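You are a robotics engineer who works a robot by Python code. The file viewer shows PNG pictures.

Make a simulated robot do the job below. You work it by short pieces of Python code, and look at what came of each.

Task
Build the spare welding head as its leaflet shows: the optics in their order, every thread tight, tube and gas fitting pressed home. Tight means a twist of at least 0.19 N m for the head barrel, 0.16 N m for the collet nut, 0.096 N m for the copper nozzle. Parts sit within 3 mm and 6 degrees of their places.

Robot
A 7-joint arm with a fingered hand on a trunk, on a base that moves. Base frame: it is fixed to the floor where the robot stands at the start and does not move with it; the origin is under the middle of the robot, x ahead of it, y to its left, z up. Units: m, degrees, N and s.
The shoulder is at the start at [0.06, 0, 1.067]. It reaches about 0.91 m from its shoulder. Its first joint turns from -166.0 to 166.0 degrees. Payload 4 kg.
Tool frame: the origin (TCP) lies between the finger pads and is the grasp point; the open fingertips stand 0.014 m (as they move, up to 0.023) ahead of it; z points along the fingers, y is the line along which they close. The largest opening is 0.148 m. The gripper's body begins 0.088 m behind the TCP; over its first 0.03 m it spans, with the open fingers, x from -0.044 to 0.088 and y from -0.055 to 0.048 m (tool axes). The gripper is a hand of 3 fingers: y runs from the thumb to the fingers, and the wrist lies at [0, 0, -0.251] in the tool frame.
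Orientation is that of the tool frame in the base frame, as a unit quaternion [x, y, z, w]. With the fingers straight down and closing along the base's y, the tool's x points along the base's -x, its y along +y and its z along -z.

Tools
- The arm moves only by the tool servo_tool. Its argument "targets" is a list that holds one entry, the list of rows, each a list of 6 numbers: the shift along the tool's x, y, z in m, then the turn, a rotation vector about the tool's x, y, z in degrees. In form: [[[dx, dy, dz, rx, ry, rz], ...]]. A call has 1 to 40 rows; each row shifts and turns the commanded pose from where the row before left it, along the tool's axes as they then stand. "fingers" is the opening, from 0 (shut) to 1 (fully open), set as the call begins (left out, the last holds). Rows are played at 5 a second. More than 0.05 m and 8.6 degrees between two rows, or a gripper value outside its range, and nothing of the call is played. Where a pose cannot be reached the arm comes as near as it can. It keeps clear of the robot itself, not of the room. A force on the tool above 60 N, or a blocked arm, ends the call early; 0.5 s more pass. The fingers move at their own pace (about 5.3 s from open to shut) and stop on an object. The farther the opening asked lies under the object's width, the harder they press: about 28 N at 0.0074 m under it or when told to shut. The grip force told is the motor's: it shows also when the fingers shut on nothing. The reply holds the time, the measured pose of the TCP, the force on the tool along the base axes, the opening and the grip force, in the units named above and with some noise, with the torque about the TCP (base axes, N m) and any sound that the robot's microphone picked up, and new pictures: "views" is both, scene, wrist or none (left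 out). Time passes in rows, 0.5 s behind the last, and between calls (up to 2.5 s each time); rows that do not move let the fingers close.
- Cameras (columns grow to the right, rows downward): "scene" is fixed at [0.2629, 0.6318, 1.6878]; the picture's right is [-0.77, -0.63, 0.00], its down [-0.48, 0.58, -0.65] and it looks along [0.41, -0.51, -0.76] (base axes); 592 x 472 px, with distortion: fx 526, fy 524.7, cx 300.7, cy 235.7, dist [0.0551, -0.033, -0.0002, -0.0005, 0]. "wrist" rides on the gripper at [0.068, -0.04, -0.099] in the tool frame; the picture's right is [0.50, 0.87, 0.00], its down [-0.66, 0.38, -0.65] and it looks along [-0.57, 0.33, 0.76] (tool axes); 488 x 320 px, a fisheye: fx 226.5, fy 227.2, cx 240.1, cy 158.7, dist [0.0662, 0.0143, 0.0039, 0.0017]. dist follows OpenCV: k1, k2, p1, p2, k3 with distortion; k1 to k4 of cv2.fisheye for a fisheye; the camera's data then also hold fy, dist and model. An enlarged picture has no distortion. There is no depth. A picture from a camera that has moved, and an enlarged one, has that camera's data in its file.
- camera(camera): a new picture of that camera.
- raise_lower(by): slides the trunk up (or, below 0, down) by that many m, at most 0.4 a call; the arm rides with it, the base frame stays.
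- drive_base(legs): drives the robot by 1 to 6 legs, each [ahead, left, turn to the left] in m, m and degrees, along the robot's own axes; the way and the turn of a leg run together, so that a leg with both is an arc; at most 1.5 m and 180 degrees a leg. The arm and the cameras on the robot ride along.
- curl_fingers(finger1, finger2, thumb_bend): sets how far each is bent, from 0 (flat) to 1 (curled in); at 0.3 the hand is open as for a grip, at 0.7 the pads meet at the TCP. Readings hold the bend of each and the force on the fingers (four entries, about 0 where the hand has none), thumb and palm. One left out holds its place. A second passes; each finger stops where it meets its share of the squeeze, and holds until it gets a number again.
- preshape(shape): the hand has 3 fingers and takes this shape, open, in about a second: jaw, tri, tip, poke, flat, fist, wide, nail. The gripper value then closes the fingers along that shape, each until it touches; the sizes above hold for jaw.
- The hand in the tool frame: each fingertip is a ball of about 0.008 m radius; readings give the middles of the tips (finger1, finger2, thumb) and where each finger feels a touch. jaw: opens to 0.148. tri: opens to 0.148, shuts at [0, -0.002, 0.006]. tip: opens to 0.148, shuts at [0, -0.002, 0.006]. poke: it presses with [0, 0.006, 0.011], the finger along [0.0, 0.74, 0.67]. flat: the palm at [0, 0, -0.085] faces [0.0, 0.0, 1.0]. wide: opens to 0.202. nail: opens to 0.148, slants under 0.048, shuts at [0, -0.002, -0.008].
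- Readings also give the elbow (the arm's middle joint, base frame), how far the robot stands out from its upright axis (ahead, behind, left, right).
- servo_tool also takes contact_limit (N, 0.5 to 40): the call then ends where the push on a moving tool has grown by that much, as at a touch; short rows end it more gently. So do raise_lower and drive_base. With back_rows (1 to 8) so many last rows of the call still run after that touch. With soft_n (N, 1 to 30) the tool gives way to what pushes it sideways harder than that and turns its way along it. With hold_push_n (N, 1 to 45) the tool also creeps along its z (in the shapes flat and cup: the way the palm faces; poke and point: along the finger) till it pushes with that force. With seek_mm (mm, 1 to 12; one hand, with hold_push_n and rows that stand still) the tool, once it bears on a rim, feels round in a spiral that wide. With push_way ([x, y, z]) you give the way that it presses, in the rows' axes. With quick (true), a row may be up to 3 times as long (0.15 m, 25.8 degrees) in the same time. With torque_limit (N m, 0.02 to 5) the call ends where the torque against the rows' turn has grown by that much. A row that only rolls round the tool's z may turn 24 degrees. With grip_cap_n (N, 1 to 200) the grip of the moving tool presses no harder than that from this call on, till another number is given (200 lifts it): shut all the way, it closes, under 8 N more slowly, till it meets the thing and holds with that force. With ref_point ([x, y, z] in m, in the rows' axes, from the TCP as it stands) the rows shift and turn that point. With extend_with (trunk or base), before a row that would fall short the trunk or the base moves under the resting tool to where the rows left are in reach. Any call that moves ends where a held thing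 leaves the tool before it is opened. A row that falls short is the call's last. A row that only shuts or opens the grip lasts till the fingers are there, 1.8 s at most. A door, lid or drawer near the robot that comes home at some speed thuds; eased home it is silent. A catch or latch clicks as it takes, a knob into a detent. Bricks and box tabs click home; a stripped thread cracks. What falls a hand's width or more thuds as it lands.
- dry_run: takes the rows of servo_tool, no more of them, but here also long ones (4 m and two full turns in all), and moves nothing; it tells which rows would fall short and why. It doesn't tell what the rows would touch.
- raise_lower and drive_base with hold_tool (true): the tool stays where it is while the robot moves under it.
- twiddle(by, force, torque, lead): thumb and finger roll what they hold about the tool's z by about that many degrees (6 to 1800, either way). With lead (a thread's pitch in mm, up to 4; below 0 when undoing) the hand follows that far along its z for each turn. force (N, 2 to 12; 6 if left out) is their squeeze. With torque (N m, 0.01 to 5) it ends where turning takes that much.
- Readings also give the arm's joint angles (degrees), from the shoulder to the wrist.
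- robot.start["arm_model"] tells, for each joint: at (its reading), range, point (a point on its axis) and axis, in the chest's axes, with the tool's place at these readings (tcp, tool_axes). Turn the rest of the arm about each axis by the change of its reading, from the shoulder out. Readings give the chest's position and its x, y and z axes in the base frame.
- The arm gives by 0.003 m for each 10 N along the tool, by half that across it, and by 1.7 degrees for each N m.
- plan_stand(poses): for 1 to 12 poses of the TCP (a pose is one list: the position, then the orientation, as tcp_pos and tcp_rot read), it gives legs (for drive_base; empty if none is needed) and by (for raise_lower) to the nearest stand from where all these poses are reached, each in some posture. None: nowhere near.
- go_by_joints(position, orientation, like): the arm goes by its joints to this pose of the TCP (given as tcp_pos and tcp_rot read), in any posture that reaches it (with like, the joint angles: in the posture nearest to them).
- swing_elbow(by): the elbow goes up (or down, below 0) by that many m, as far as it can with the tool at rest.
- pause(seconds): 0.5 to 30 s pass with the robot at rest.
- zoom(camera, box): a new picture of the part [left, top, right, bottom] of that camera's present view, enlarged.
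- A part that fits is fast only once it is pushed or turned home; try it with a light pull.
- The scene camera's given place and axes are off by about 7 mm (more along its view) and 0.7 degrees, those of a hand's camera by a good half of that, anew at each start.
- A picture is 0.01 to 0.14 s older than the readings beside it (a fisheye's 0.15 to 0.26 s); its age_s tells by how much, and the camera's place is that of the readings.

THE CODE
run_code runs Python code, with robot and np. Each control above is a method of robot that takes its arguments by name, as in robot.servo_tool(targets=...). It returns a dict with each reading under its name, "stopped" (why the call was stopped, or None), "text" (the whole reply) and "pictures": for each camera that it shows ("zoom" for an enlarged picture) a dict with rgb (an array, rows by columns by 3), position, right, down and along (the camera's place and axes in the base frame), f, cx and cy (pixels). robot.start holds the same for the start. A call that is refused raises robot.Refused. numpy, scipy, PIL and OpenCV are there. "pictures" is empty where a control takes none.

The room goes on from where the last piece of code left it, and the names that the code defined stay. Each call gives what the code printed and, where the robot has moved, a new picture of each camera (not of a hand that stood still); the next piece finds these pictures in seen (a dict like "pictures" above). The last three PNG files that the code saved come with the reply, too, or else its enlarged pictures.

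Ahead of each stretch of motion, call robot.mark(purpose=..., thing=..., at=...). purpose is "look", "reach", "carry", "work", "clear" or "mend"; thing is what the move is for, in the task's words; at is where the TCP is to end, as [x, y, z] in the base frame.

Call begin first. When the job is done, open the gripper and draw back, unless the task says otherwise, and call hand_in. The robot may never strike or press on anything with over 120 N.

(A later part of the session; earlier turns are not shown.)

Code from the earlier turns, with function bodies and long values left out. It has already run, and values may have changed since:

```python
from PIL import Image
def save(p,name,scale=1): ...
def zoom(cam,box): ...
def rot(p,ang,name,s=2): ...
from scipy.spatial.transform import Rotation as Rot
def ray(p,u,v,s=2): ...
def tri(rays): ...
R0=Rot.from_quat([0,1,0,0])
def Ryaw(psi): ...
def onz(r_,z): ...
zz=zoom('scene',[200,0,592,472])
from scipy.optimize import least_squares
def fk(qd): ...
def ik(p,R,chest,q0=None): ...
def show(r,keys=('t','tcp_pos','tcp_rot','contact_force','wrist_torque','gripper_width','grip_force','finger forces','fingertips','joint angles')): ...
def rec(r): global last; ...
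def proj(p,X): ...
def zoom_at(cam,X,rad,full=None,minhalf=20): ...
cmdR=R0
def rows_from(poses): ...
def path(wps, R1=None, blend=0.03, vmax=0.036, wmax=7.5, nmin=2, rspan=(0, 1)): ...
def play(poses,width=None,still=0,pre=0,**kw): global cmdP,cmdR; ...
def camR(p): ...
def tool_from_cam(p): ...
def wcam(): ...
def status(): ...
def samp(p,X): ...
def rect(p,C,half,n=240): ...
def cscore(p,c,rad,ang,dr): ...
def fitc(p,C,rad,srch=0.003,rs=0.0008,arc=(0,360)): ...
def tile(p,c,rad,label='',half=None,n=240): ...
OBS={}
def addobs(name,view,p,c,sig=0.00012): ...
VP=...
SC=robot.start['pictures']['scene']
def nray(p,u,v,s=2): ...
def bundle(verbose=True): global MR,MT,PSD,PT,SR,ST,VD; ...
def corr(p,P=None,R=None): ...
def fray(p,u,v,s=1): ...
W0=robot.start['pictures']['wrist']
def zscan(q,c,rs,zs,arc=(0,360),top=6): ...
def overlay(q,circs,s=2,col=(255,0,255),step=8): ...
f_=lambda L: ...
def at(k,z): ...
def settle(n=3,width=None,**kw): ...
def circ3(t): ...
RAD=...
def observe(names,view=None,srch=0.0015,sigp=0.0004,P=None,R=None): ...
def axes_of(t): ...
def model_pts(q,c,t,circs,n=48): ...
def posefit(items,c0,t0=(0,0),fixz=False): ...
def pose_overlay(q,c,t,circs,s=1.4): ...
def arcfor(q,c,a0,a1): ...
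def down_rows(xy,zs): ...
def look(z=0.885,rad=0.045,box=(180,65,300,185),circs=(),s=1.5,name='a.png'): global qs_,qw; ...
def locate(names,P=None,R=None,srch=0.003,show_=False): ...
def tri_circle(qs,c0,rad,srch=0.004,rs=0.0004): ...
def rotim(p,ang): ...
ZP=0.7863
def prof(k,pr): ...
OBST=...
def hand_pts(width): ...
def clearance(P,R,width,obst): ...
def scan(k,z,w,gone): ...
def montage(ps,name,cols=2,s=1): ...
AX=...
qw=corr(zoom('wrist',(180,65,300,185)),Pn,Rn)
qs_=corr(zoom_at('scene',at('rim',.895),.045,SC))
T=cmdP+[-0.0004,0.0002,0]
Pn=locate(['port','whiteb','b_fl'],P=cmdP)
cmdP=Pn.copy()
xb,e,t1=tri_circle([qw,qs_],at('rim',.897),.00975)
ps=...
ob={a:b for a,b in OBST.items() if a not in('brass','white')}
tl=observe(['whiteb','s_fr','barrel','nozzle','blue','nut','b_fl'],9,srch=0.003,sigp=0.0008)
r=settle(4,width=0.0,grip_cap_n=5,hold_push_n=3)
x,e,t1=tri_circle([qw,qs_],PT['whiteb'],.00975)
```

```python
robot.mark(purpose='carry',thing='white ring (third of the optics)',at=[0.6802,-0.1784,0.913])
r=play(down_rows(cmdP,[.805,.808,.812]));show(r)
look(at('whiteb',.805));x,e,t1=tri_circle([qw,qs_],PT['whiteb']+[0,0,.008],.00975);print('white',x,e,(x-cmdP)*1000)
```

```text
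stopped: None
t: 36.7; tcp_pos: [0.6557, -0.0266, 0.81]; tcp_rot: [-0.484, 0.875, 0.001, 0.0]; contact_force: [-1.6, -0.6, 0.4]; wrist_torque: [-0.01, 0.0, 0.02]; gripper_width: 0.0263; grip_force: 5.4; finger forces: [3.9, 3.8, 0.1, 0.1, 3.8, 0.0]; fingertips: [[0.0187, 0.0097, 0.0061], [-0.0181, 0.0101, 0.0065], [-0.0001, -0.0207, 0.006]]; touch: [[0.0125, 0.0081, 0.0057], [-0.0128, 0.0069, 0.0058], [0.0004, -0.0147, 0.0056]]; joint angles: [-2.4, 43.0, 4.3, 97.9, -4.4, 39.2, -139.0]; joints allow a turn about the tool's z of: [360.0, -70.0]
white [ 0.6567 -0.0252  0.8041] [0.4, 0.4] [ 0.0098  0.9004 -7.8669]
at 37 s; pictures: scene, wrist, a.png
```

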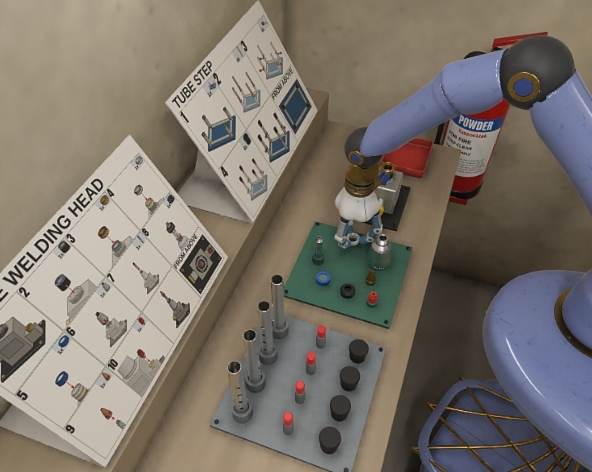

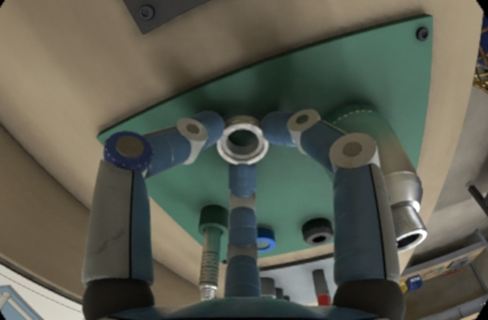

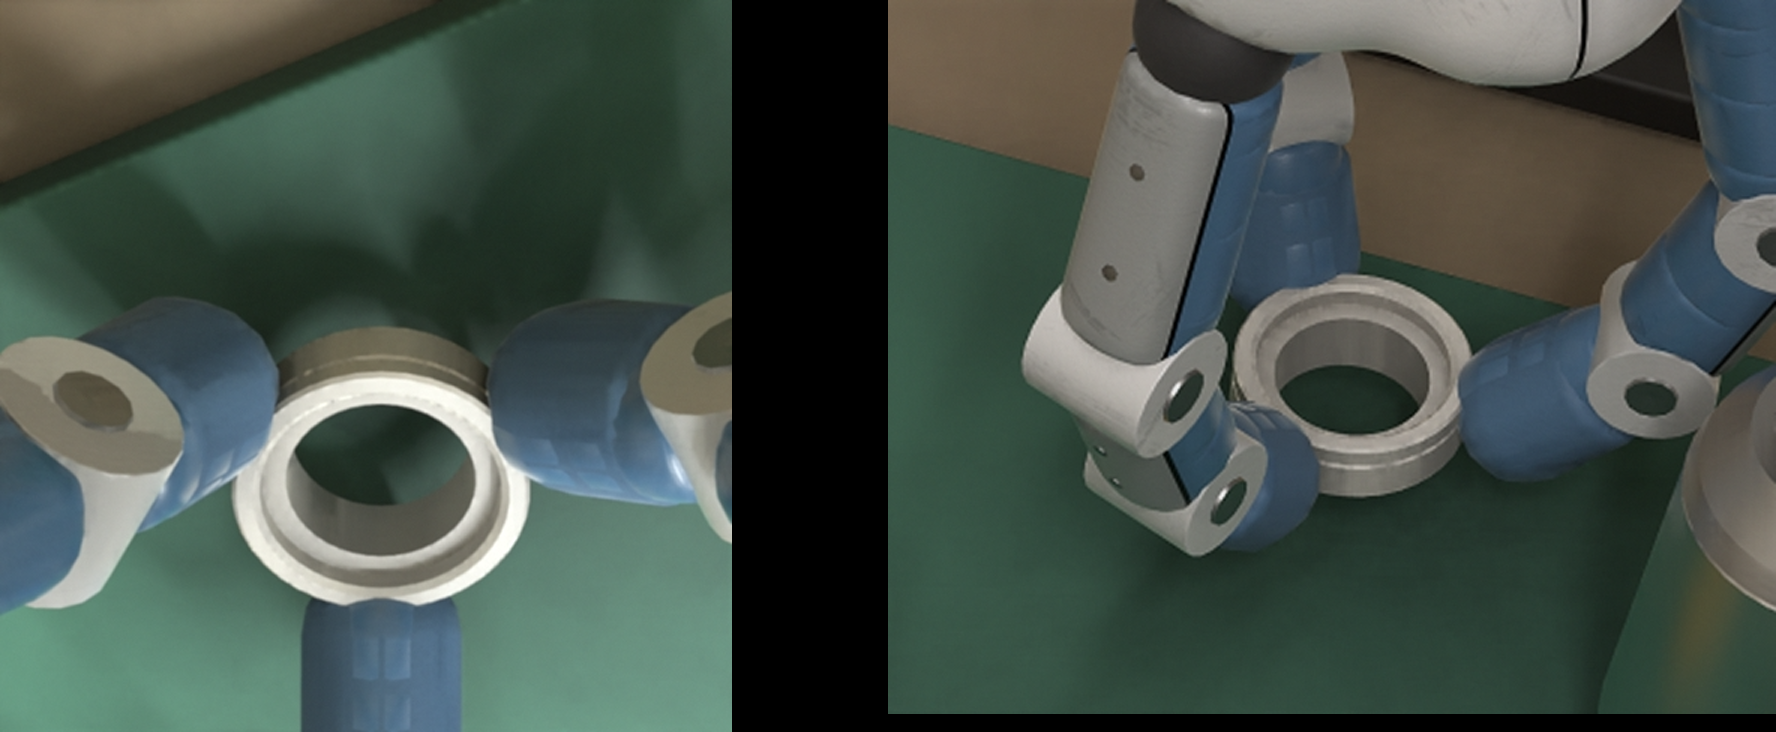

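```python
cmdP[2]=0.8112
H=np.r_[xb[:2]-[0.0003,0.0004],0.925]
ps=path([np.r_[cmdP[:2],0.94],np.r_[H[:2],0.952],H],Ryaw(38),blend=[0.05,0.025],rspan=(0.3,0.9),vmax=0.03);print(len(ps),[min(clearance(p,R,.028,ob).values()) for p,R in ps])
r=play(ps);show(r)
def hover_measure(zheld,rheld,below,rbelow,lm=('port','b_fl','blue','tube')):
    global cmdP,qw,qs_
    cmdP=locate(lm,P=cmdP,show_=False)
    look(zheld-.01)
    x,e,t1=tri_circle([qw,qs_],np.r_[cmdP[:2],zheld],rheld);print('held',x,e,(x-cmdP)*1000)
    x2,e,t2=tri_circle([qw,qs_],below,rbelow,0.0012);print('below',x2,e,(x-x2)*1000,(x-below)*1000)
    montage(t1+t2,'b.png',4);return x,x2
x,x2=hover_measure(.918,.00975,xb,.00975)
```

```text
12 [12.0, 14.9, 25.7, 38.7, 60.2, 82.5, 63.1, 43.6, 34.0, 30.9, 16.2, 10.6]
stopped: None
t: 39.6; tcp_pos: [0.6805, -0.1793, 0.924]; tcp_rot: [-0.324, 0.946, 0.001, 0.001]; contact_force: [0.4, -0.4, -0.6]; wrist_torque: [0.03, -0.02, 0.01]; gripper_width: 0.0263; grip_force: 5.2; finger forces: [3.9, 3.8, 0.1, 0.0, 3.9, 0.0]; fingertips: [[0.0187, 0.0097, 0.0061], [-0.0181, 0.0101, 0.0065], [-0.0001, -0.0207, 0.006]]; touch: [[0.0125, 0.0074, 0.0062], [-0.0129, 0.007, 0.0059], [-0.0002, -0.015, 0.0066]]; joint angles: [11.0, 36.3, -1.0, 86.1, 0.8, 57.6, -140.1]; joints allow a turn about the tool's z of: [350.0, -70.0]
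located [ 0.6814 -0.1801  0.9249] [0.8, 0.2, 0.6, 0.4]
held [ 0.6819 -0.1792  0.9168] [0.3, 0.3] [ 0.4953  0.9076 -8.0809]
below [ 0.6806 -0.1774  0.897 ] [0.4, 0.4] [ 1.2857 -1.7928 19.7934] [ 1.4115 -1.3634 20.138 ]
at 40 s; pictures: scene, wrist, a.png, b.png
```

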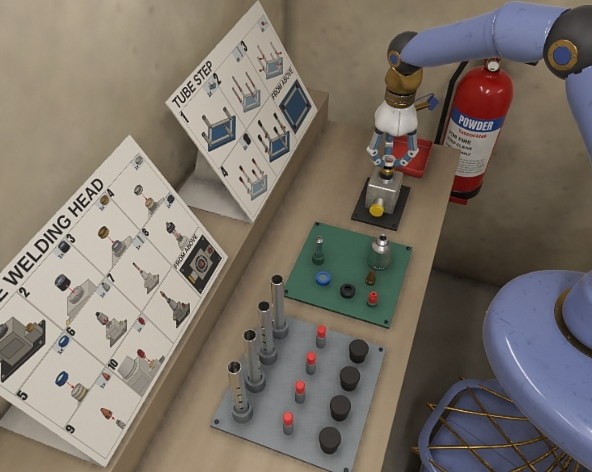

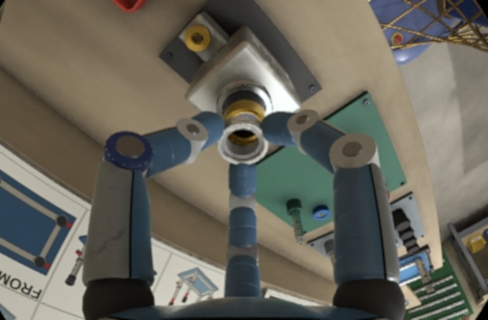

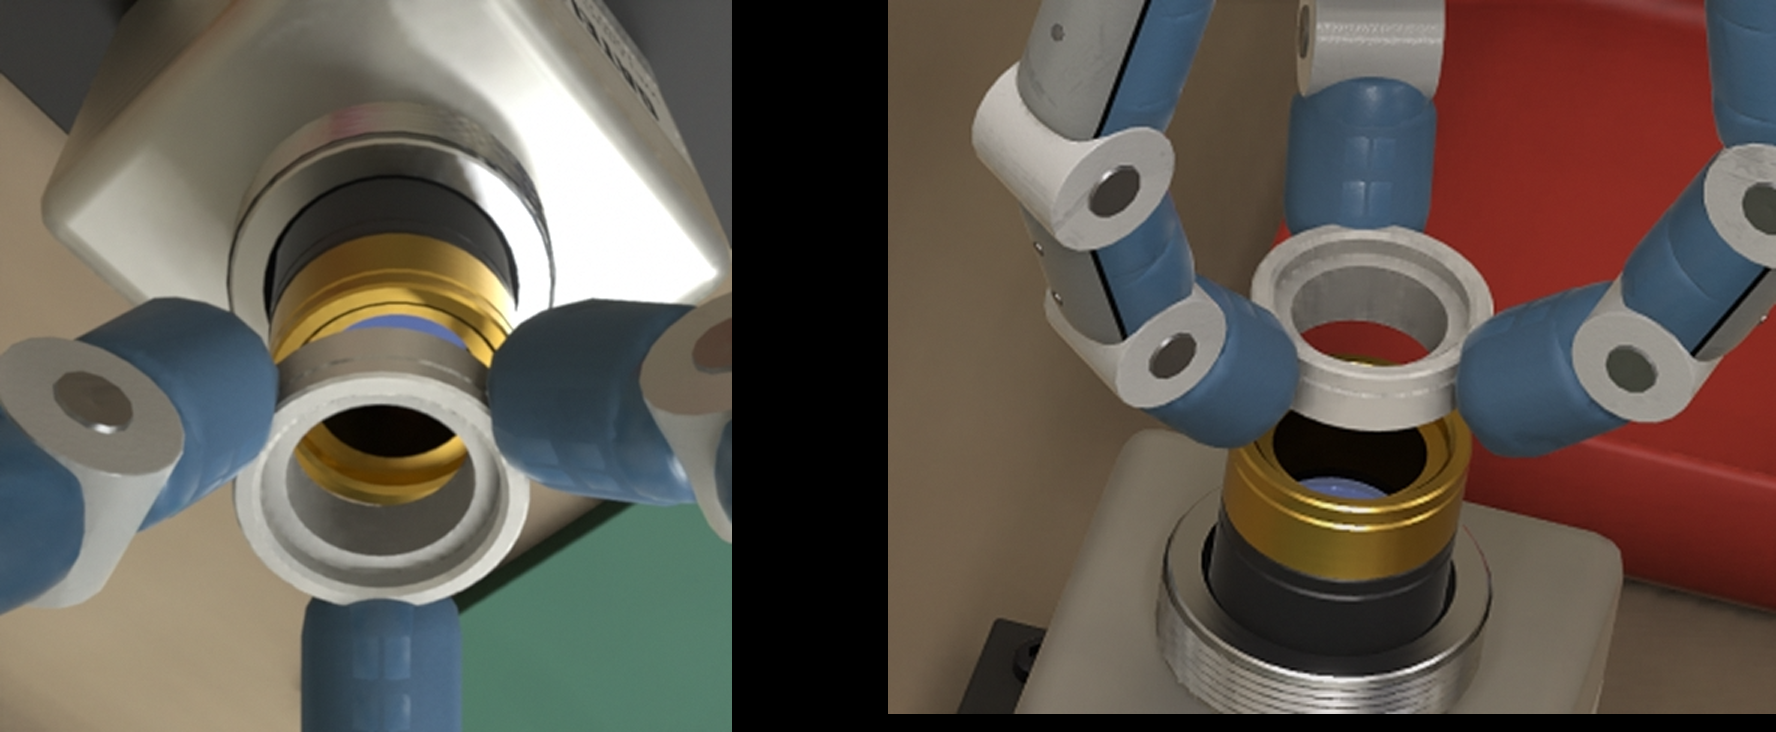

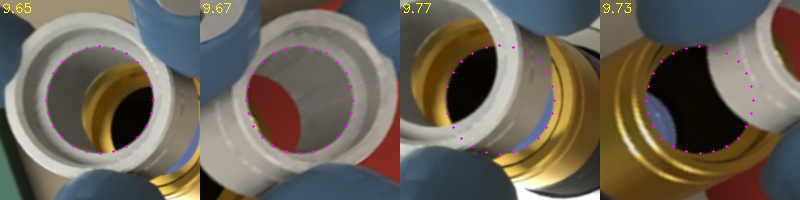

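```python
def resect(names,P=None,srch=0.003,pic=False,sp=0.002):
    global cmdP,cmdR
    full=wcam();R=Rot.concatenate([Rot.from_quat(last['tcp_rot']),tool_from_cam(full)[1]]).mean();P=np.array(last['tcp_pos']) if P is None else P;ob=[];tl=[]
    for k in names:
        p=zoom_at('wrist',PT[k],RAD[k]+0.009,full)
        if p is None: continue
        q=corr(p,P,R);c,rr,s=fitc(q,PT[k],RAD[k],srch,0.0003);d=camR(q).T@(c-q['position']);ob.append((PT[k],d/np.linalg.norm(d)));tl.append(tile(q,c,rr,k,n=160))
    def f(x):
        Rm=Rot.from_rotvec(np.radians(x[3:]))*R;o=P+x[:3]/1000+Rm.apply(MT)
        return np.concatenate([x[:3]/1000/sp,x[3:]/0.07]+[np.cross(X-o,Rm.apply(MR@d))/0.0002 for X,d in ob])
    s=least_squares(f,np.zeros(6),loss='soft_l1',f_scale=2);cmdP=P+s.x[:3]/1000;cmdR=Rot.from_rotvec(np.radians(s.x[3:]))*R
    print('resect',cmdP,'rot',np.degrees((cmdR*R0.inv()).as_rotvec()).round(2),'res',(np.linalg.norm(s.fun[6:].reshape(-1,3),axis=1)*.2).round(2))
    if pic: montage(tl,'l.png',8)
T=cmdP+[-0.0013,0.0016,0];T0=cmdP.copy()
r=play([(np.r_[(T0+T)[:2]/2,.923],cmdR)]+down_rows(T,[.921,.919,.9175,.916,.9145,.913,.9115]),contact_limit=2.5);show(r)
resect(['port','b_fl','blue','tube'])
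look(.905);x,e,t1=tri_circle([qw,qs_],at('rim',.906),.00975);print('white',x,e,(x-cmdP)*1000)
```

```text
stopped: stopped in row 8: the force on the tool changed by as much as was asked; the commanded pose now lies on the row's line, as far along as the tool got
t: 42.0; tcp_pos: [0.6772, -0.177, 0.9127]; tcp_rot: [-0.324, 0.946, 0.0, 0.001]; contact_force: [0.0, 0.0, 1.8]; wrist_torque: [-0.02, -0.01, 0.02]; gripper_width: 0.027; grip_force: 5.2; finger forces: [4.0, 4.1, 0.0, 0.0, 4.3, 0.0]; fingertips: [[0.0182, 0.0102, 0.005], [-0.0171, 0.0102, 0.0057], [-0.0001, -0.0207, 0.006]]; touch: [[0.0133, 0.0066, 0.0047], [-0.0121, 0.0069, 0.0052], [-0.0002, -0.0152, 0.0052]]; joint angles: [10.9, 36.9, -0.8, 87.5, 0.7, 55.6, -139.9]; joints allow a turn about the tool's z of: [350.0, -70.0]; stopped in row 8: the force on the tool changed by as much as was asked; the commanded pose now lies on the row's line, as far along as the tool got
resect [ 0.6791 -0.178   0.9125] rot [ 0.06 -0.09 37.86] res [0.13 0.3  0.14 0.02]
white [ 0.6794 -0.1775  0.9057] [0.1, 0.1] [ 0.3114  0.5119 -6.759 ]
at 42 s; pictures: scene, wrist, a.png
```

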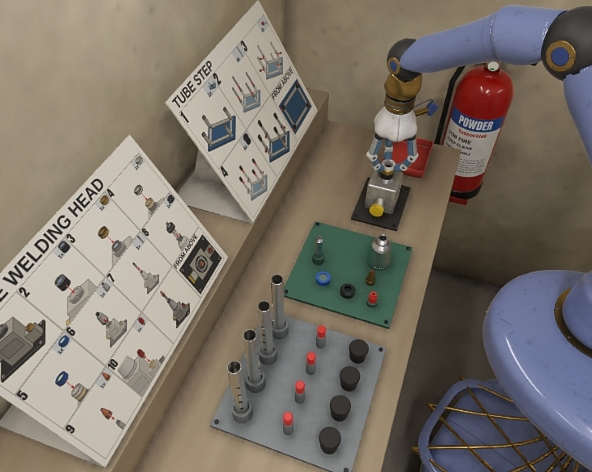

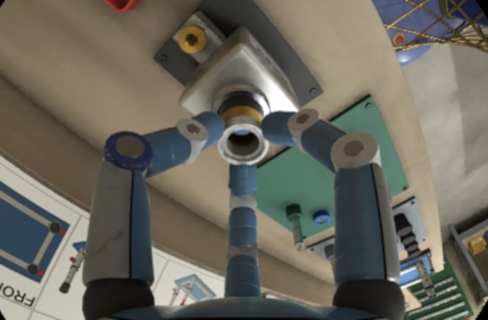

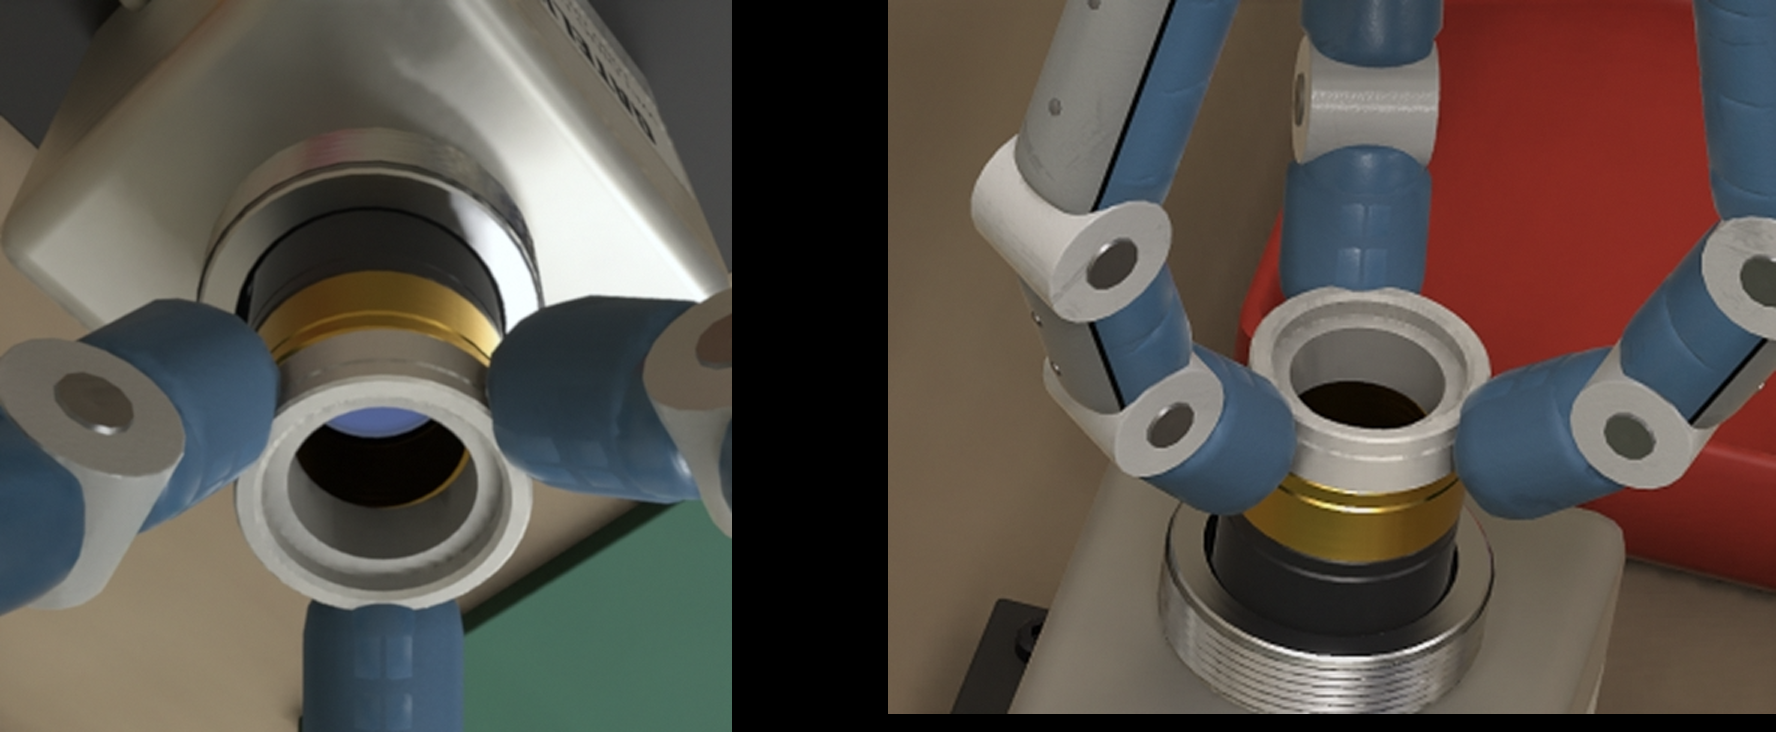

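```python
robot.mark(purpose='clear',thing='white ring (third of the optics)',at=[float(cmdP[0]),float(cmdP[1]),0.945])
r=settle(1,width=0.038);resect(['port','b_fl','blue','tube'],cmdP)
look(.905,name='b.png');xw,e,t1=tri_circle([qw,qs_],at('rim',.906),.00975);print('white',xw,e)
q0=corr(W0,*VP[0][:2]);d=camR(q0)@fray(W0,908,687,3);leg,e=tri([ray(corr(zz),533,565),(q0['position'],d/np.linalg.norm(d))]);print('stool leg',leg,e)
OBST['leg']=(leg[:2],np.array([(ZP,.014),(leg[2],.014)]))
ps=path([np.r_[cmdP[:2],0.955],at('blue',0.93),at('blue',0.8048)],Ryaw(-3),blend=[0.025,0.05],rspan=(0.08,0.65),vmax=0.036);print(len(ps))
ob={a:b for a,b in OBST.items() if a not in('brass','white','blue')};ob['stack']=(AX,np.array([(.86,.015),(.909,.015)]))
cl=[min(clearance(p,R,.038,ob).values()) for p,R in ps];print(cl)
if min(cl)>0:
    robot.mark(purpose='reach',thing='blue window (last of the optics)',at=list(map(float,at('blue',.8048))))
    r=play(ps);show(r)
    resect(['blue','nut'],cmdP);look(at('blue',.80))
```

```text
resect [ 0.6791 -0.178   0.9117] rot [ 0.12 -0.06 37.87] res [0.13 0.23 0.11 0.02]
white [ 0.6794 -0.1776  0.9056] [0.1, 0.1]
stool leg [0.6338 0.2488 0.9563] [0.0, 0.0]
15
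[1.9, 15.9, 28.0, 31.1, 47.8, 70.2, 69.2, 62.3, 54.2, 50.4, 36.5, 26.0, 24.6, 14.5, 11.9]
stopped: None
t: 46.7; tcp_pos: [0.6407, 0.1011, 0.8047]; tcp_rot: [0.024, 1.0, -0.002, -0.001]; contact_force: [-0.5, 0.1, 0.0]; wrist_torque: [0.03, -0.01, 0.03]; gripper_width: 0.0379; grip_force: 0.0; finger forces: [0.1, 0.0, 0.1, 0.0, 0.0, 0.0]; fingertips: [[0.0232, 0.0144, 0.0062], [-0.0223, 0.0139, 0.0063], [0.0001, -0.0268, 0.0057]]; joint angles: [-23.3, 45.6, -3.9, 94.1, 4.0, 40.6, -69.6]; joints allow a turn about the tool's z of: [280.0, -150.0]
resect [0.6406 0.1021 0.8068] rot [-0.24  0.09 -2.81] res [0.06 0.05]
at 47 s; pictures: scene, wrist, b.png, a.png
```

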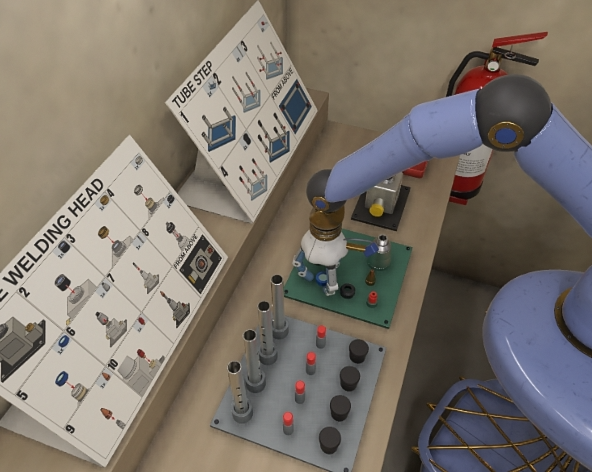

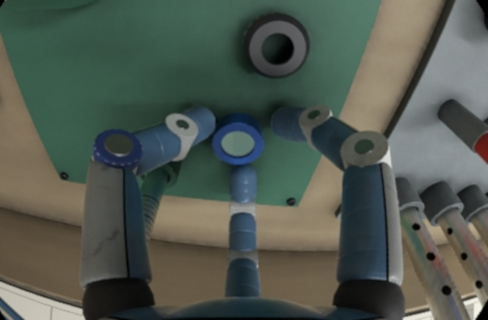

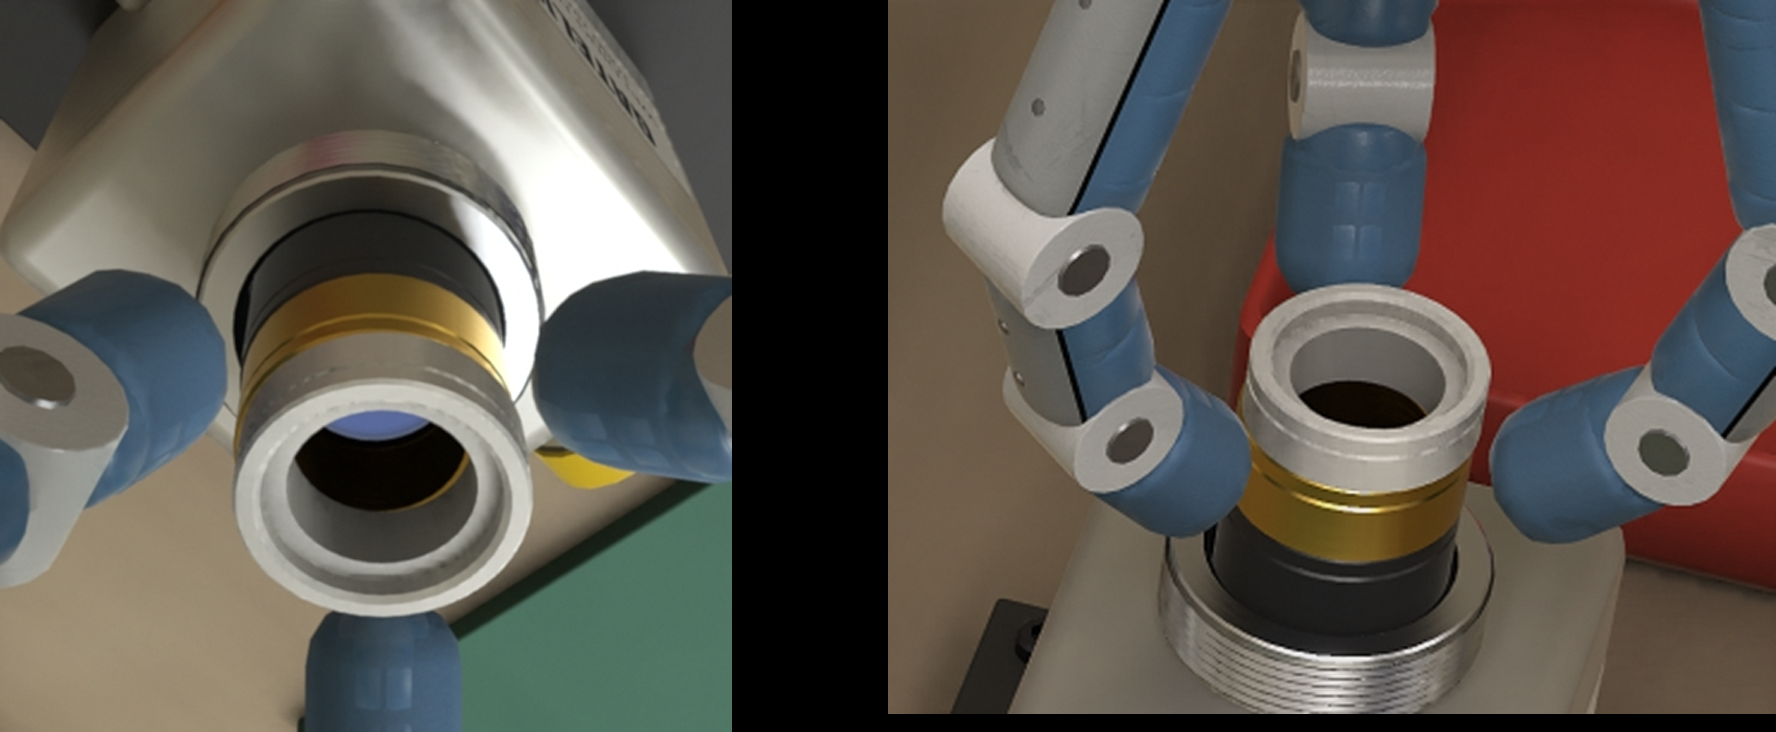

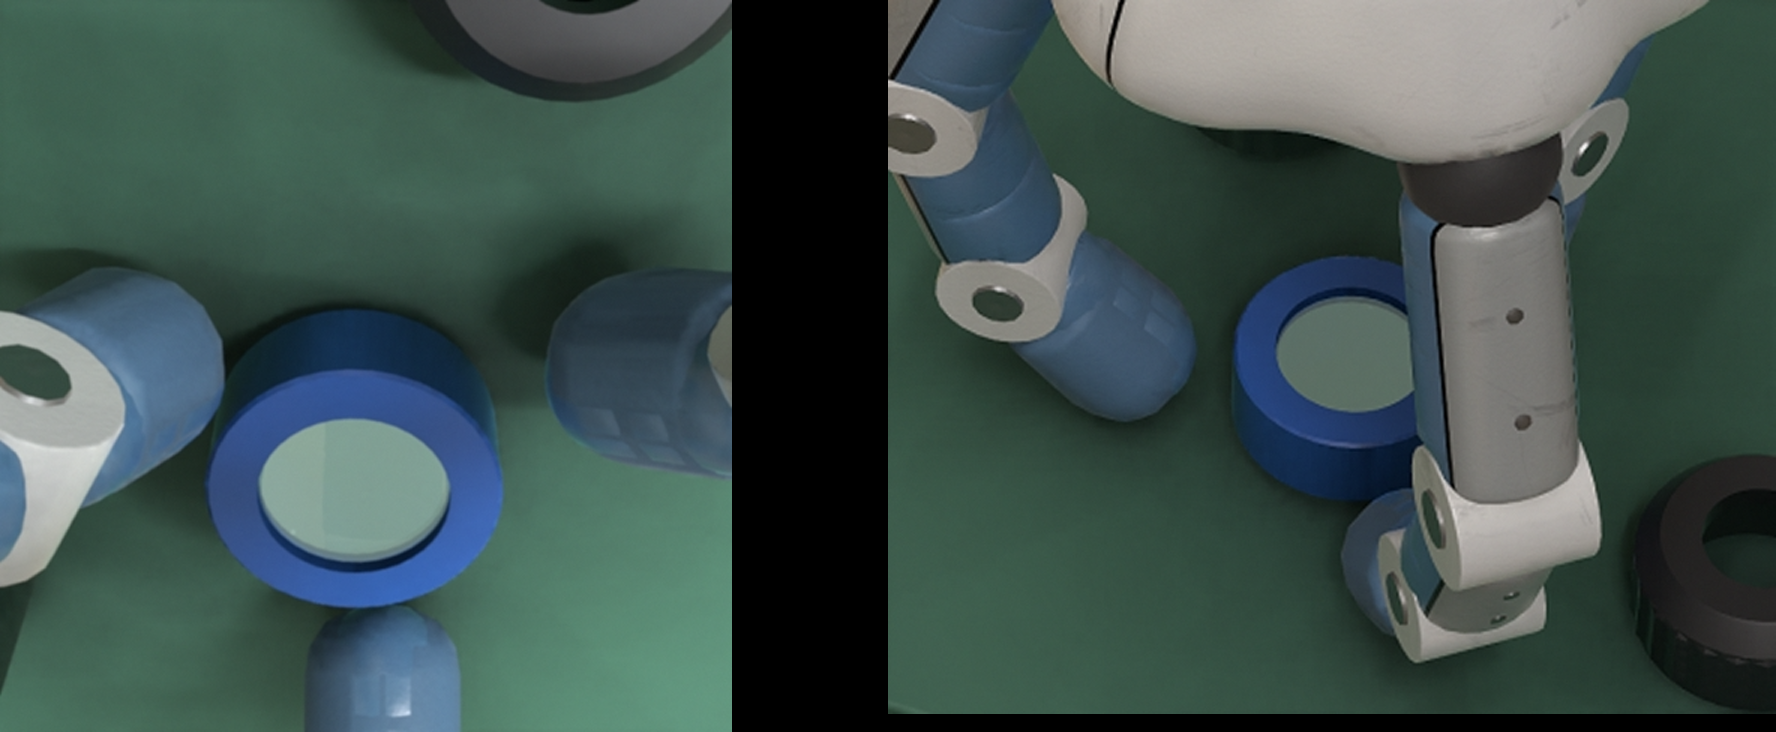

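```python
r=play([(at('blue',.8047),Ryaw(-3))])
r=settle(1,width=0.0,grip_cap_n=6);show(r)
qw=corr(zoom('wrist',(180,65,300,185)));c,rr,s=fitc(qw,PT['blue'],.00975);print(c,rr,(c-cmdP)*1000)
if min(r['finger forces'][0],r['finger forces'][1],r['finger forces'][4])>3:
    H=np.r_[[0.6803,-0.1778]-(c-cmdP)[:2],0.936]
    robot.mark(purpose='carry',thing='blue window (last of the optics)',at=[float(H[0]),float(H[1]),0.923])
    ps=path([np.r_[cmdP[:2],0.935],np.r_[H[:2],0.965],H],Ryaw(30),blend=[0.045,0.025],rspan=(0.3,0.9));print(len(ps),[min(clearance(p,R,.028,ob).values()) for p,R in ps])
    r=play(ps);show(r)
    resect(['port','b_fl','nut','tube','gas'],srch=0.005,pic=True)
    look(.925);x,e,t1=tri_circle([qw,qs_],np.r_[cmdP[:2],cmdP[2]-.0025],.00975);print('held',x,e,(x-cmdP)*1000,(x-xw)*1000)
    x2,e,t2=tri_circle([qw,qs_],xw,.00975,0.0012);print('below',x2,e,(x-x2)*1000);montage(t1+t2,'b.png',4)
```

```text
stopped: None
t: 48.6; tcp_pos: [0.6431, 0.0992, 0.8027]; tcp_rot: [0.024, 1.0, -0.002, 0.0]; contact_force: [0.0, 0.7, -0.6]; mean force: [0.13, 0.08, 0.52]; wrist_torque: [-0.01, 0.02, 0.04]; gripper_width: 0.0263; grip_force: 6.0; finger forces: [5.4, 5.4, 0.0, 0.0, 5.3, 0.0]; fingertips: [[0.018, 0.0106, 0.0057], [-0.0174, 0.0107, 0.0056], [0.0003, -0.02, 0.0062]]; touch: [[0.0135, 0.0077, 0.0048], [-0.0131, 0.007, 0.0061], [0.0008, -0.0142, 0.006]]; joint angles: [-23.0, 45.9, -3.9, 93.8, 4.0, 40.5, -70.0]; joints allow a turn about the tool's z of: [280.0, -150.0]
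[0.643  0.1008 0.8023] 0.00929631996621104 [ 0.365   1.1375 -2.375 ]
14 [15.4, 25.5, 26.5, 41.5, 57.5, 61.2, 72.5, 78.8, 70.5, 50.1, 36.7, 36.3, 19.3, 12.2]
stopped: None
t: 51.8; tcp_pos: [0.6791, -0.181, 0.9342]; tcp_rot: [-0.255, 0.967, 0.001, -0.001]; contact_force: [0.1, 0.6, 0.9]; wrist_torque: [0.02, 0.0, -0.03]; gripper_width: 0.0262; grip_force: 5.7; finger forces: [4.9, 5.2, 0.0, 0.0, 5.2, 0.1]; fingertips: [[0.0184, 0.0111, 0.006], [-0.0182, 0.0099, 0.0044], [0.0003, -0.02, 0.0062]]; touch: [[0.0126, 0.0077, 0.0053], [-0.0132, 0.0068, 0.0054], [-0.0004, -0.0142, 0.0058]]; joint angles: [11.3, 35.4, -0.8, 85.6, 0.6, 58.9, -132.1]; joints allow a turn about the tool's z of: [340.0, -80.0]
resect [ 0.6799 -0.182   0.9373] rot [ 0.07 -0.02 29.68] res [0.16 0.37 2.98 0.29 0.52]
held [ 0.6798 -0.1803  0.9345] [0.5, 0.5] [-0.1606  1.7497 -2.7975] [ 0.3797 -2.6535 28.8437]
below [ 0.6793 -0.1775  0.9059] [0.0, 0.0] [ 0.5136 -2.7635 28.5863]
at 52 s; pictures: scene, wrist, l.png, a.png, b.png
```

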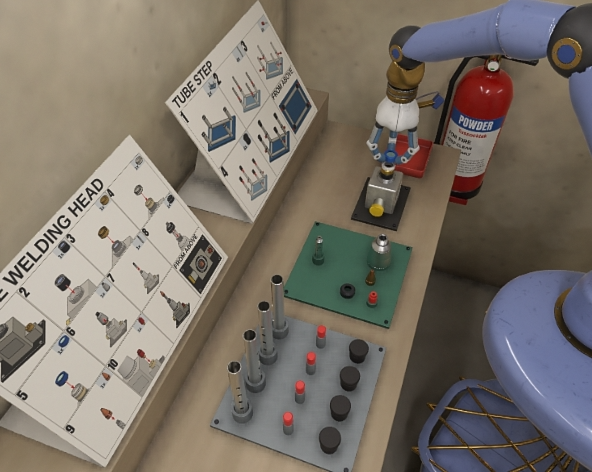

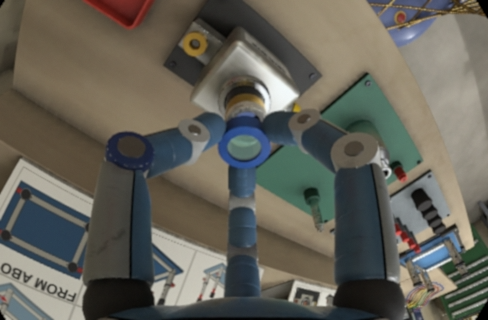

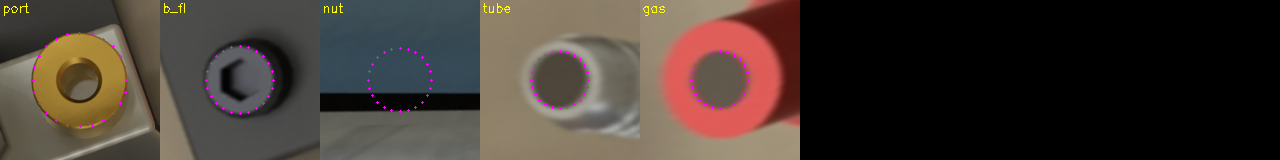

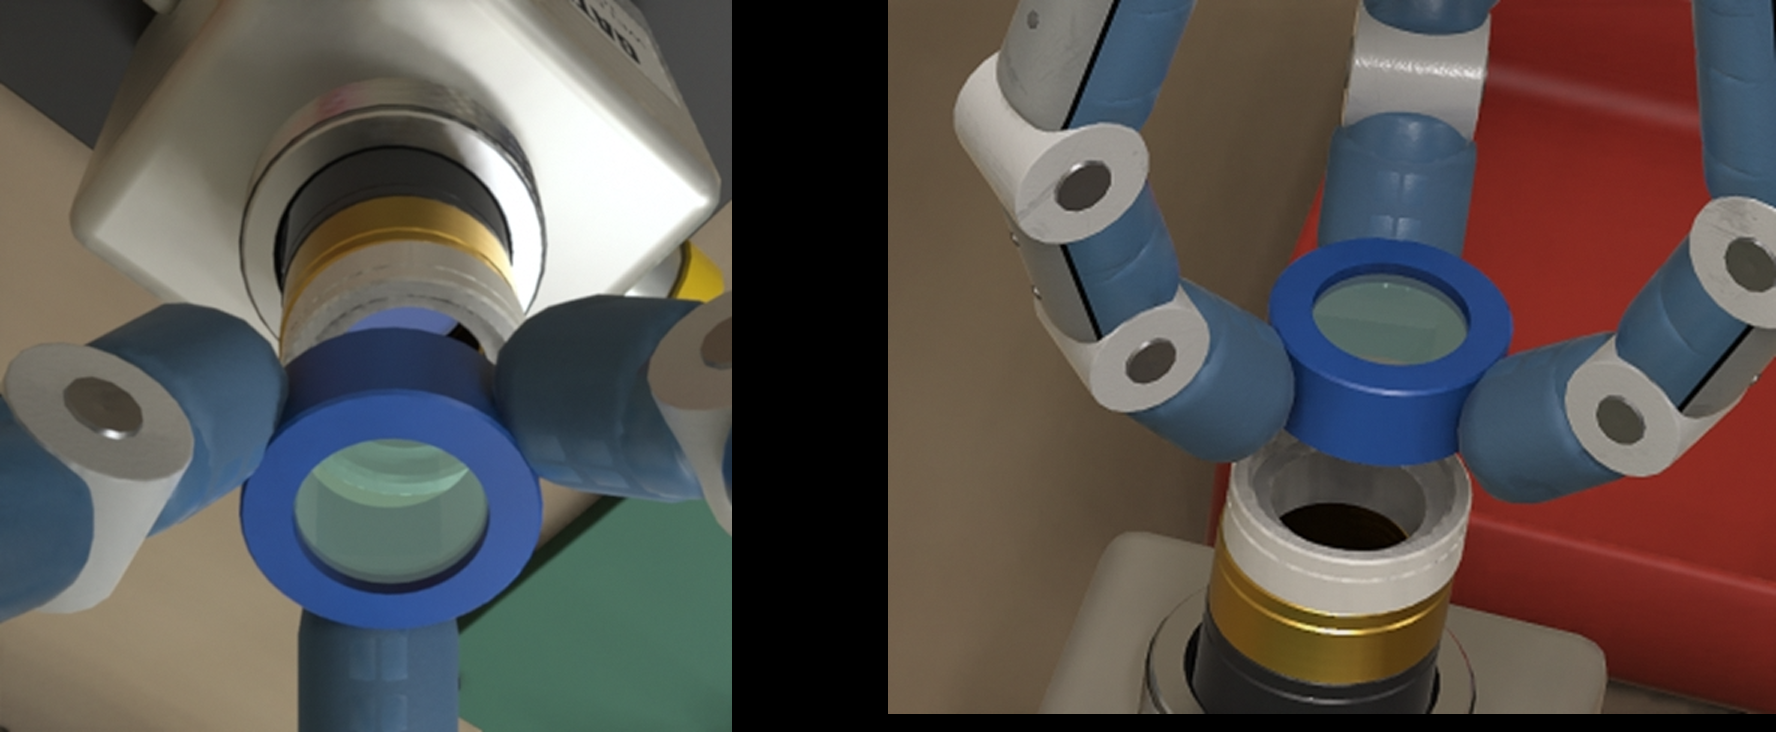

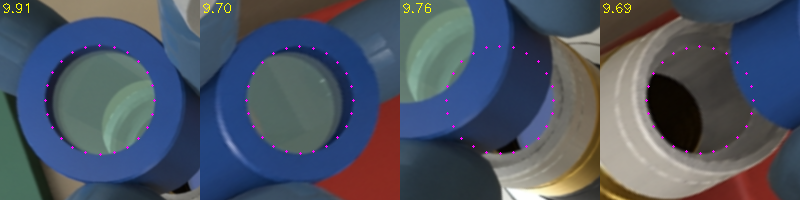

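```python
resect(['port','b_fl','tube','gas'],cmdP,srch=0.005)
qw=corr(zoom('wrist',(180,65,300,185)));qs_=corr(zoom_at('scene',at('rim',.925),.045,SC));print(qw['age_s'],qs_['age_s'])
x,e,t1=tri_circle([qw,qs_],np.r_[cmdP[:2],cmdP[2]-.0025],.00975);print('held',x,e,(x-cmdP)*1000,(x-xw)*1000)
x2,e,t2=tri_circle([qw,qs_],xw,.00975,0.0012);print('below',x2,e,(x-x2)*1000);montage(t1+t2,'b.png',4)
```

```text
resect [ 0.6801 -0.1822  0.9375] rot [ 0.06  0.02 29.76] res [0.16 0.24 0.11 0.11]
0.228 0.054
held [ 0.6799 -0.1803  0.9345] [0.6, 0.6] [-0.1721  1.8817 -3.0368] [ 0.4844 -2.683  28.844 ]
below [ 0.6794 -0.1775  0.9059] [0.1, 0.1] [ 0.5245 -2.7508 28.6103]
at 52 s; pictures: b.png
```

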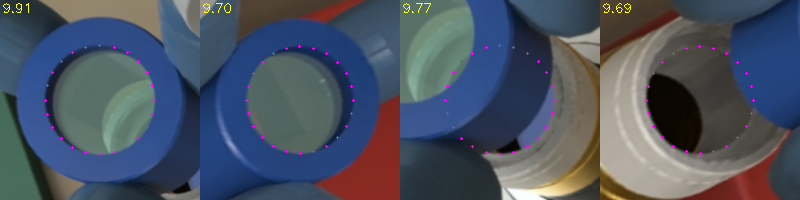

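```python
T=cmdP+[0.0002,0.0024,0];T0=cmdP.copy()
r=play([(np.r_[(T0*.3+T*.7)[:2],.9355],cmdR)]+down_rows(T,[.933,.931,.929,.9275,.926,.9245,.923,.9215]),contact_limit=2.5);show(r)
resect(['port','b_fl','gas','tube'],srch=0.005)
look(.915);x,e,t1=tri_circle([qw,qs_],at('rim',.921),.00975);print('blue',x,e,(x-cmdP)*1000)
sb=corr(zoom_at('scene',at('barrel',.825),.05,SC))
prof_b=[(.7866,.0268),(.7945,.0268),(.845,.0205),(.853,.013),(.8671,.0105)]
Image.fromarray(overlay(sb,[(at('barrel',z),r_) for z,r_ in prof_b],2)).save('b.png')
```

```text
stopped: stopped in row 9: the force on the tool changed by as much as was asked; the commanded pose now lies on the row's line, as far along as the tool got
t: 54.1; tcp_pos: [0.6798, -0.179, 0.9207]; tcp_rot: [-0.255, 0.967, 0.0, -0.001]; contact_force: [0.2, -0.1, 0.2]; wrist_torque: [-0.01, -0.01, 0.0]; gripper_width: 0.0272; grip_force: 6.0; finger forces: [5.4, 5.7, 0.0, 0.0, 5.3, 0.0]; fingertips: [[0.0181, 0.0108, 0.0041], [-0.0182, 0.0099, 0.0044], [0.0004, -0.0201, 0.0046]]; touch: [[0.013, 0.0084, 0.0049], [-0.0133, 0.0067, 0.005], [-0.0001, -0.0147, 0.0056]]; joint angles: [9.9, 36.5, -2.4, 86.4, 1.7, 57.0, -132.5]; joints allow a turn about the tool's z of: [340.0, -80.0]; stopped in row 9: the force on the tool changed by as much as was asked; the commanded pose now lies on the row's line, as far along as the tool got
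resect [ 0.6812 -0.1794  0.9215] rot [-0.04 -0.02 29.69] res [0.13 0.2  0.08 0.17]
blue [ 0.6811 -0.1784  0.9205] [0.0, 0.0] [-0.1246  0.9954 -0.975 ]
at 54 s; pictures: scene, wrist, a.png, b.png
```

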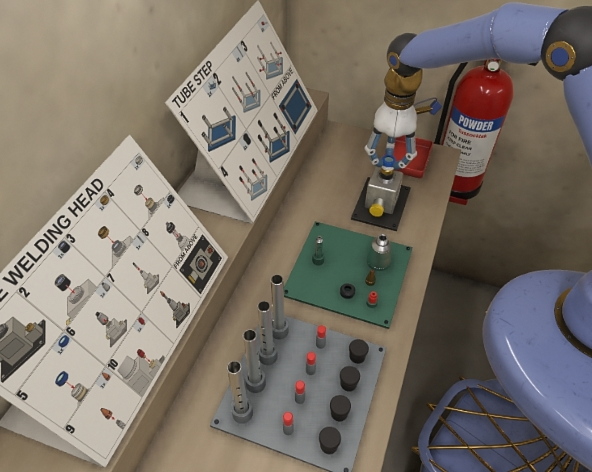

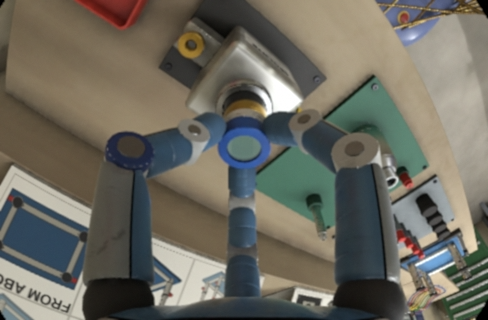

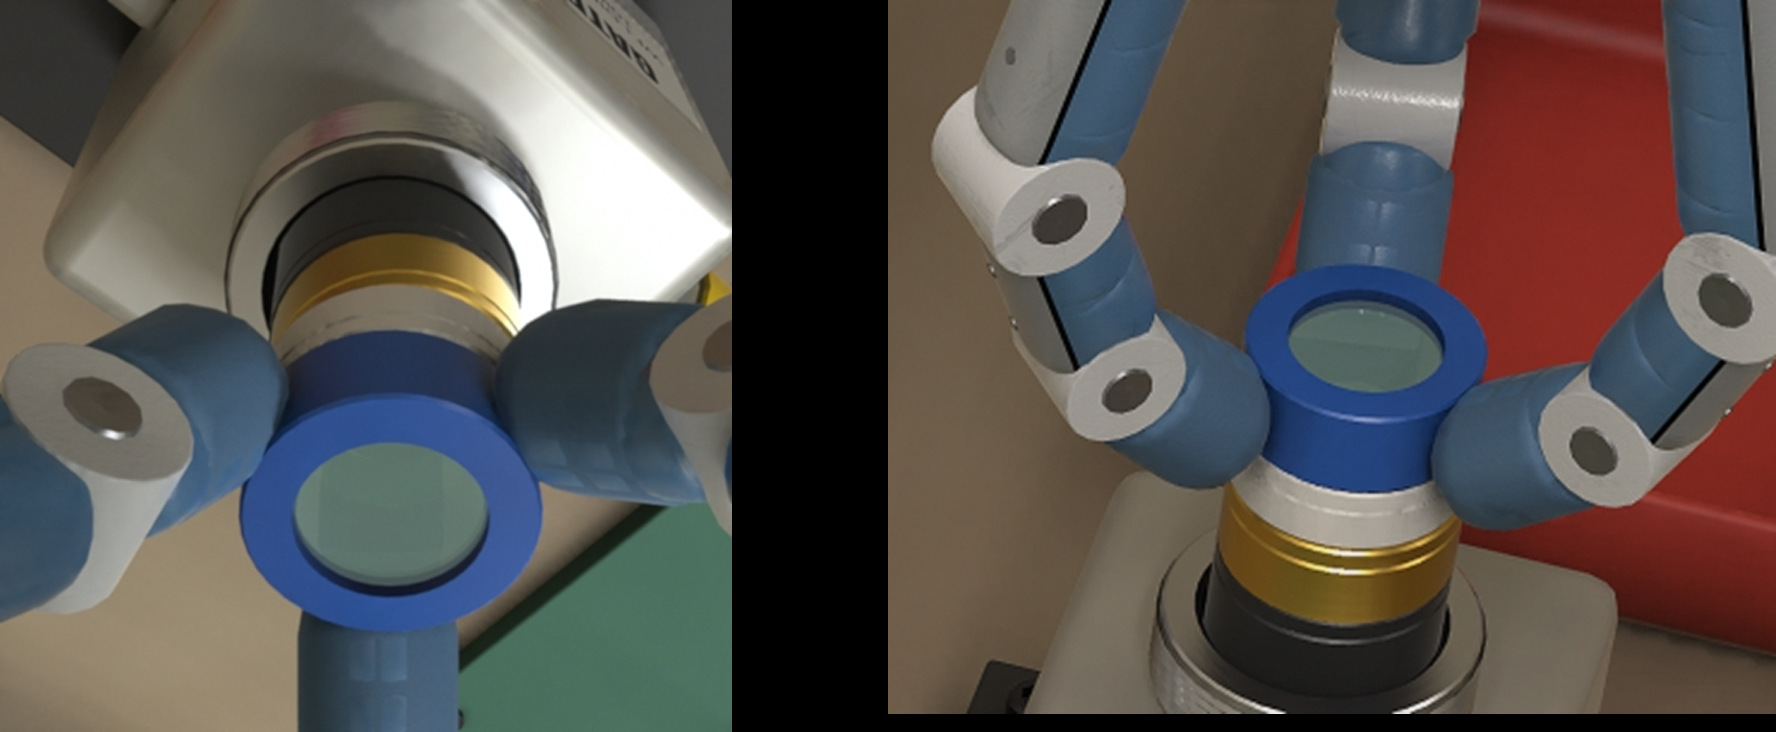

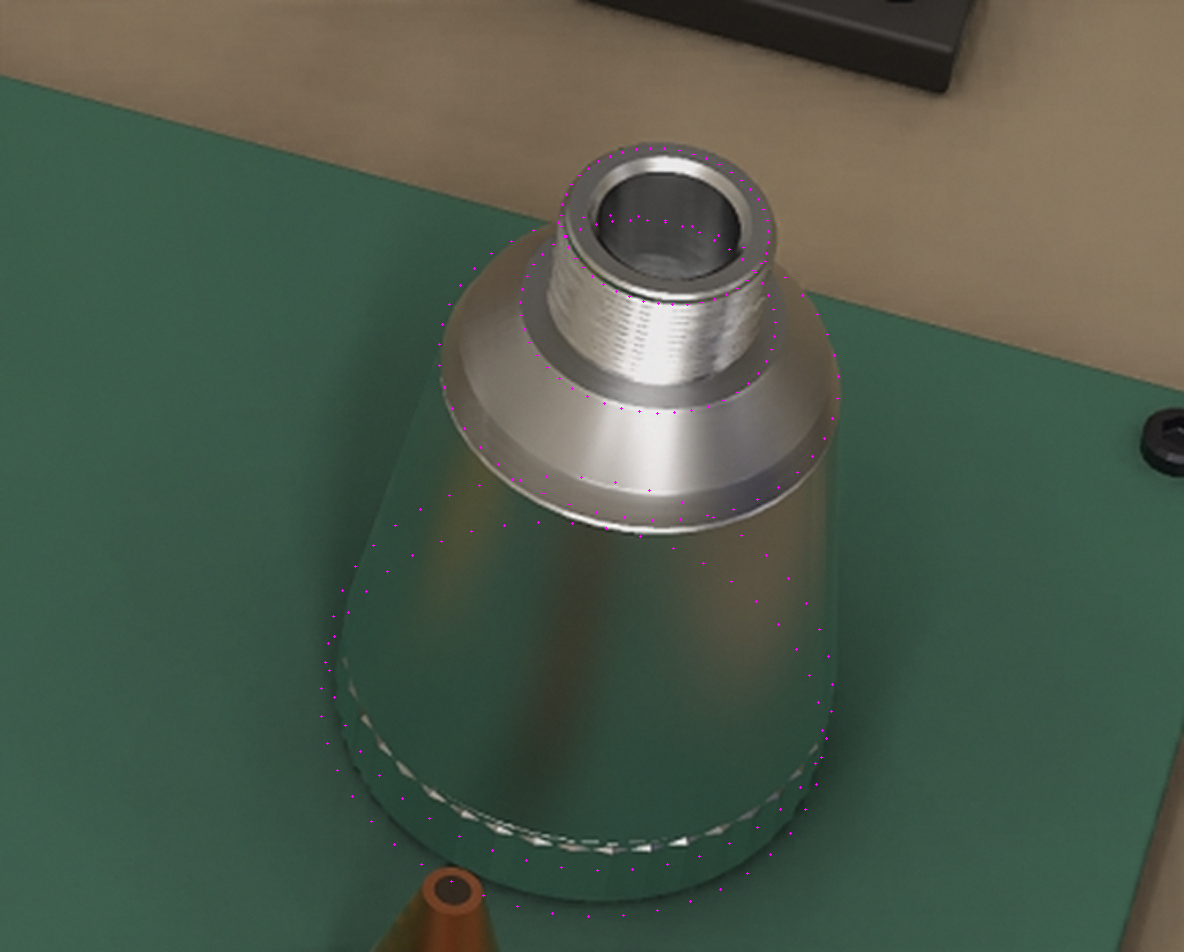

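```python
robot.mark(purpose='clear',thing='blue window (last of the optics)',at=[float(cmdP[0]),float(cmdP[1]),0.96])
r=settle(1,width=0.038)
ps=path([np.r_[cmdP[:2],0.965],at('barrel',0.94),at('barrel',0.855)],Ryaw(30),blend=[0.025,0.05]);print(len(ps))
robot.mark(purpose='reach',thing='head barrel',at=list(map(float,at('barrel',.829))))
r=play(ps,width=0.060);show(r)
resect(['nozzle','gas','tube','s_fr','s_br'],srch=0.005,pic=True)
look(at('barrel',.84),box=(170,60,310,200))
qq=corr(zoom_at('scene',at('rim',.9),.045,SC));c,rr,s=fitc(qq,x,.00975);print('blue',c)
Image.fromarray(overlay(qq,[(at('rim',z),.0149) for z in(.8873,.8993,.9082,.9205)],1.5,step=15)).save('b.png')
```

```text
11
stopped: None
t: 58.2; tcp_pos: [0.5803, -0.0165, 0.8556]; tcp_rot: [-0.26, 0.966, 0.002, 0.001]; contact_force: [0.6, 0.6, -0.3]; wrist_torque: [-0.01, 0.02, 0.01]; gripper_width: 0.0594; grip_force: 0.0; finger forces: [0.0, 0.0, 0.0, 0.0, 0.0, 0.0]; fingertips: [[0.0321, 0.0189, 0.006], [-0.032, 0.0187, 0.0055], [0.0003, -0.0385, 0.0056]]; joint angles: [-5.7, 28.9, 2.5, 114.9, -1.6, 36.2, -110.9]; joints allow a turn about the tool's z of: [340.0, -110.0]
resect [ 0.5818 -0.0142  0.8551] rot [ 0.41 -0.1  30.2 ] res [0.37 0.32 1.79 2.09]
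blue [ 0.6818 -0.1814  0.9205]
at 58 s; pictures: scene, wrist, l.png, a.png, b.png
```

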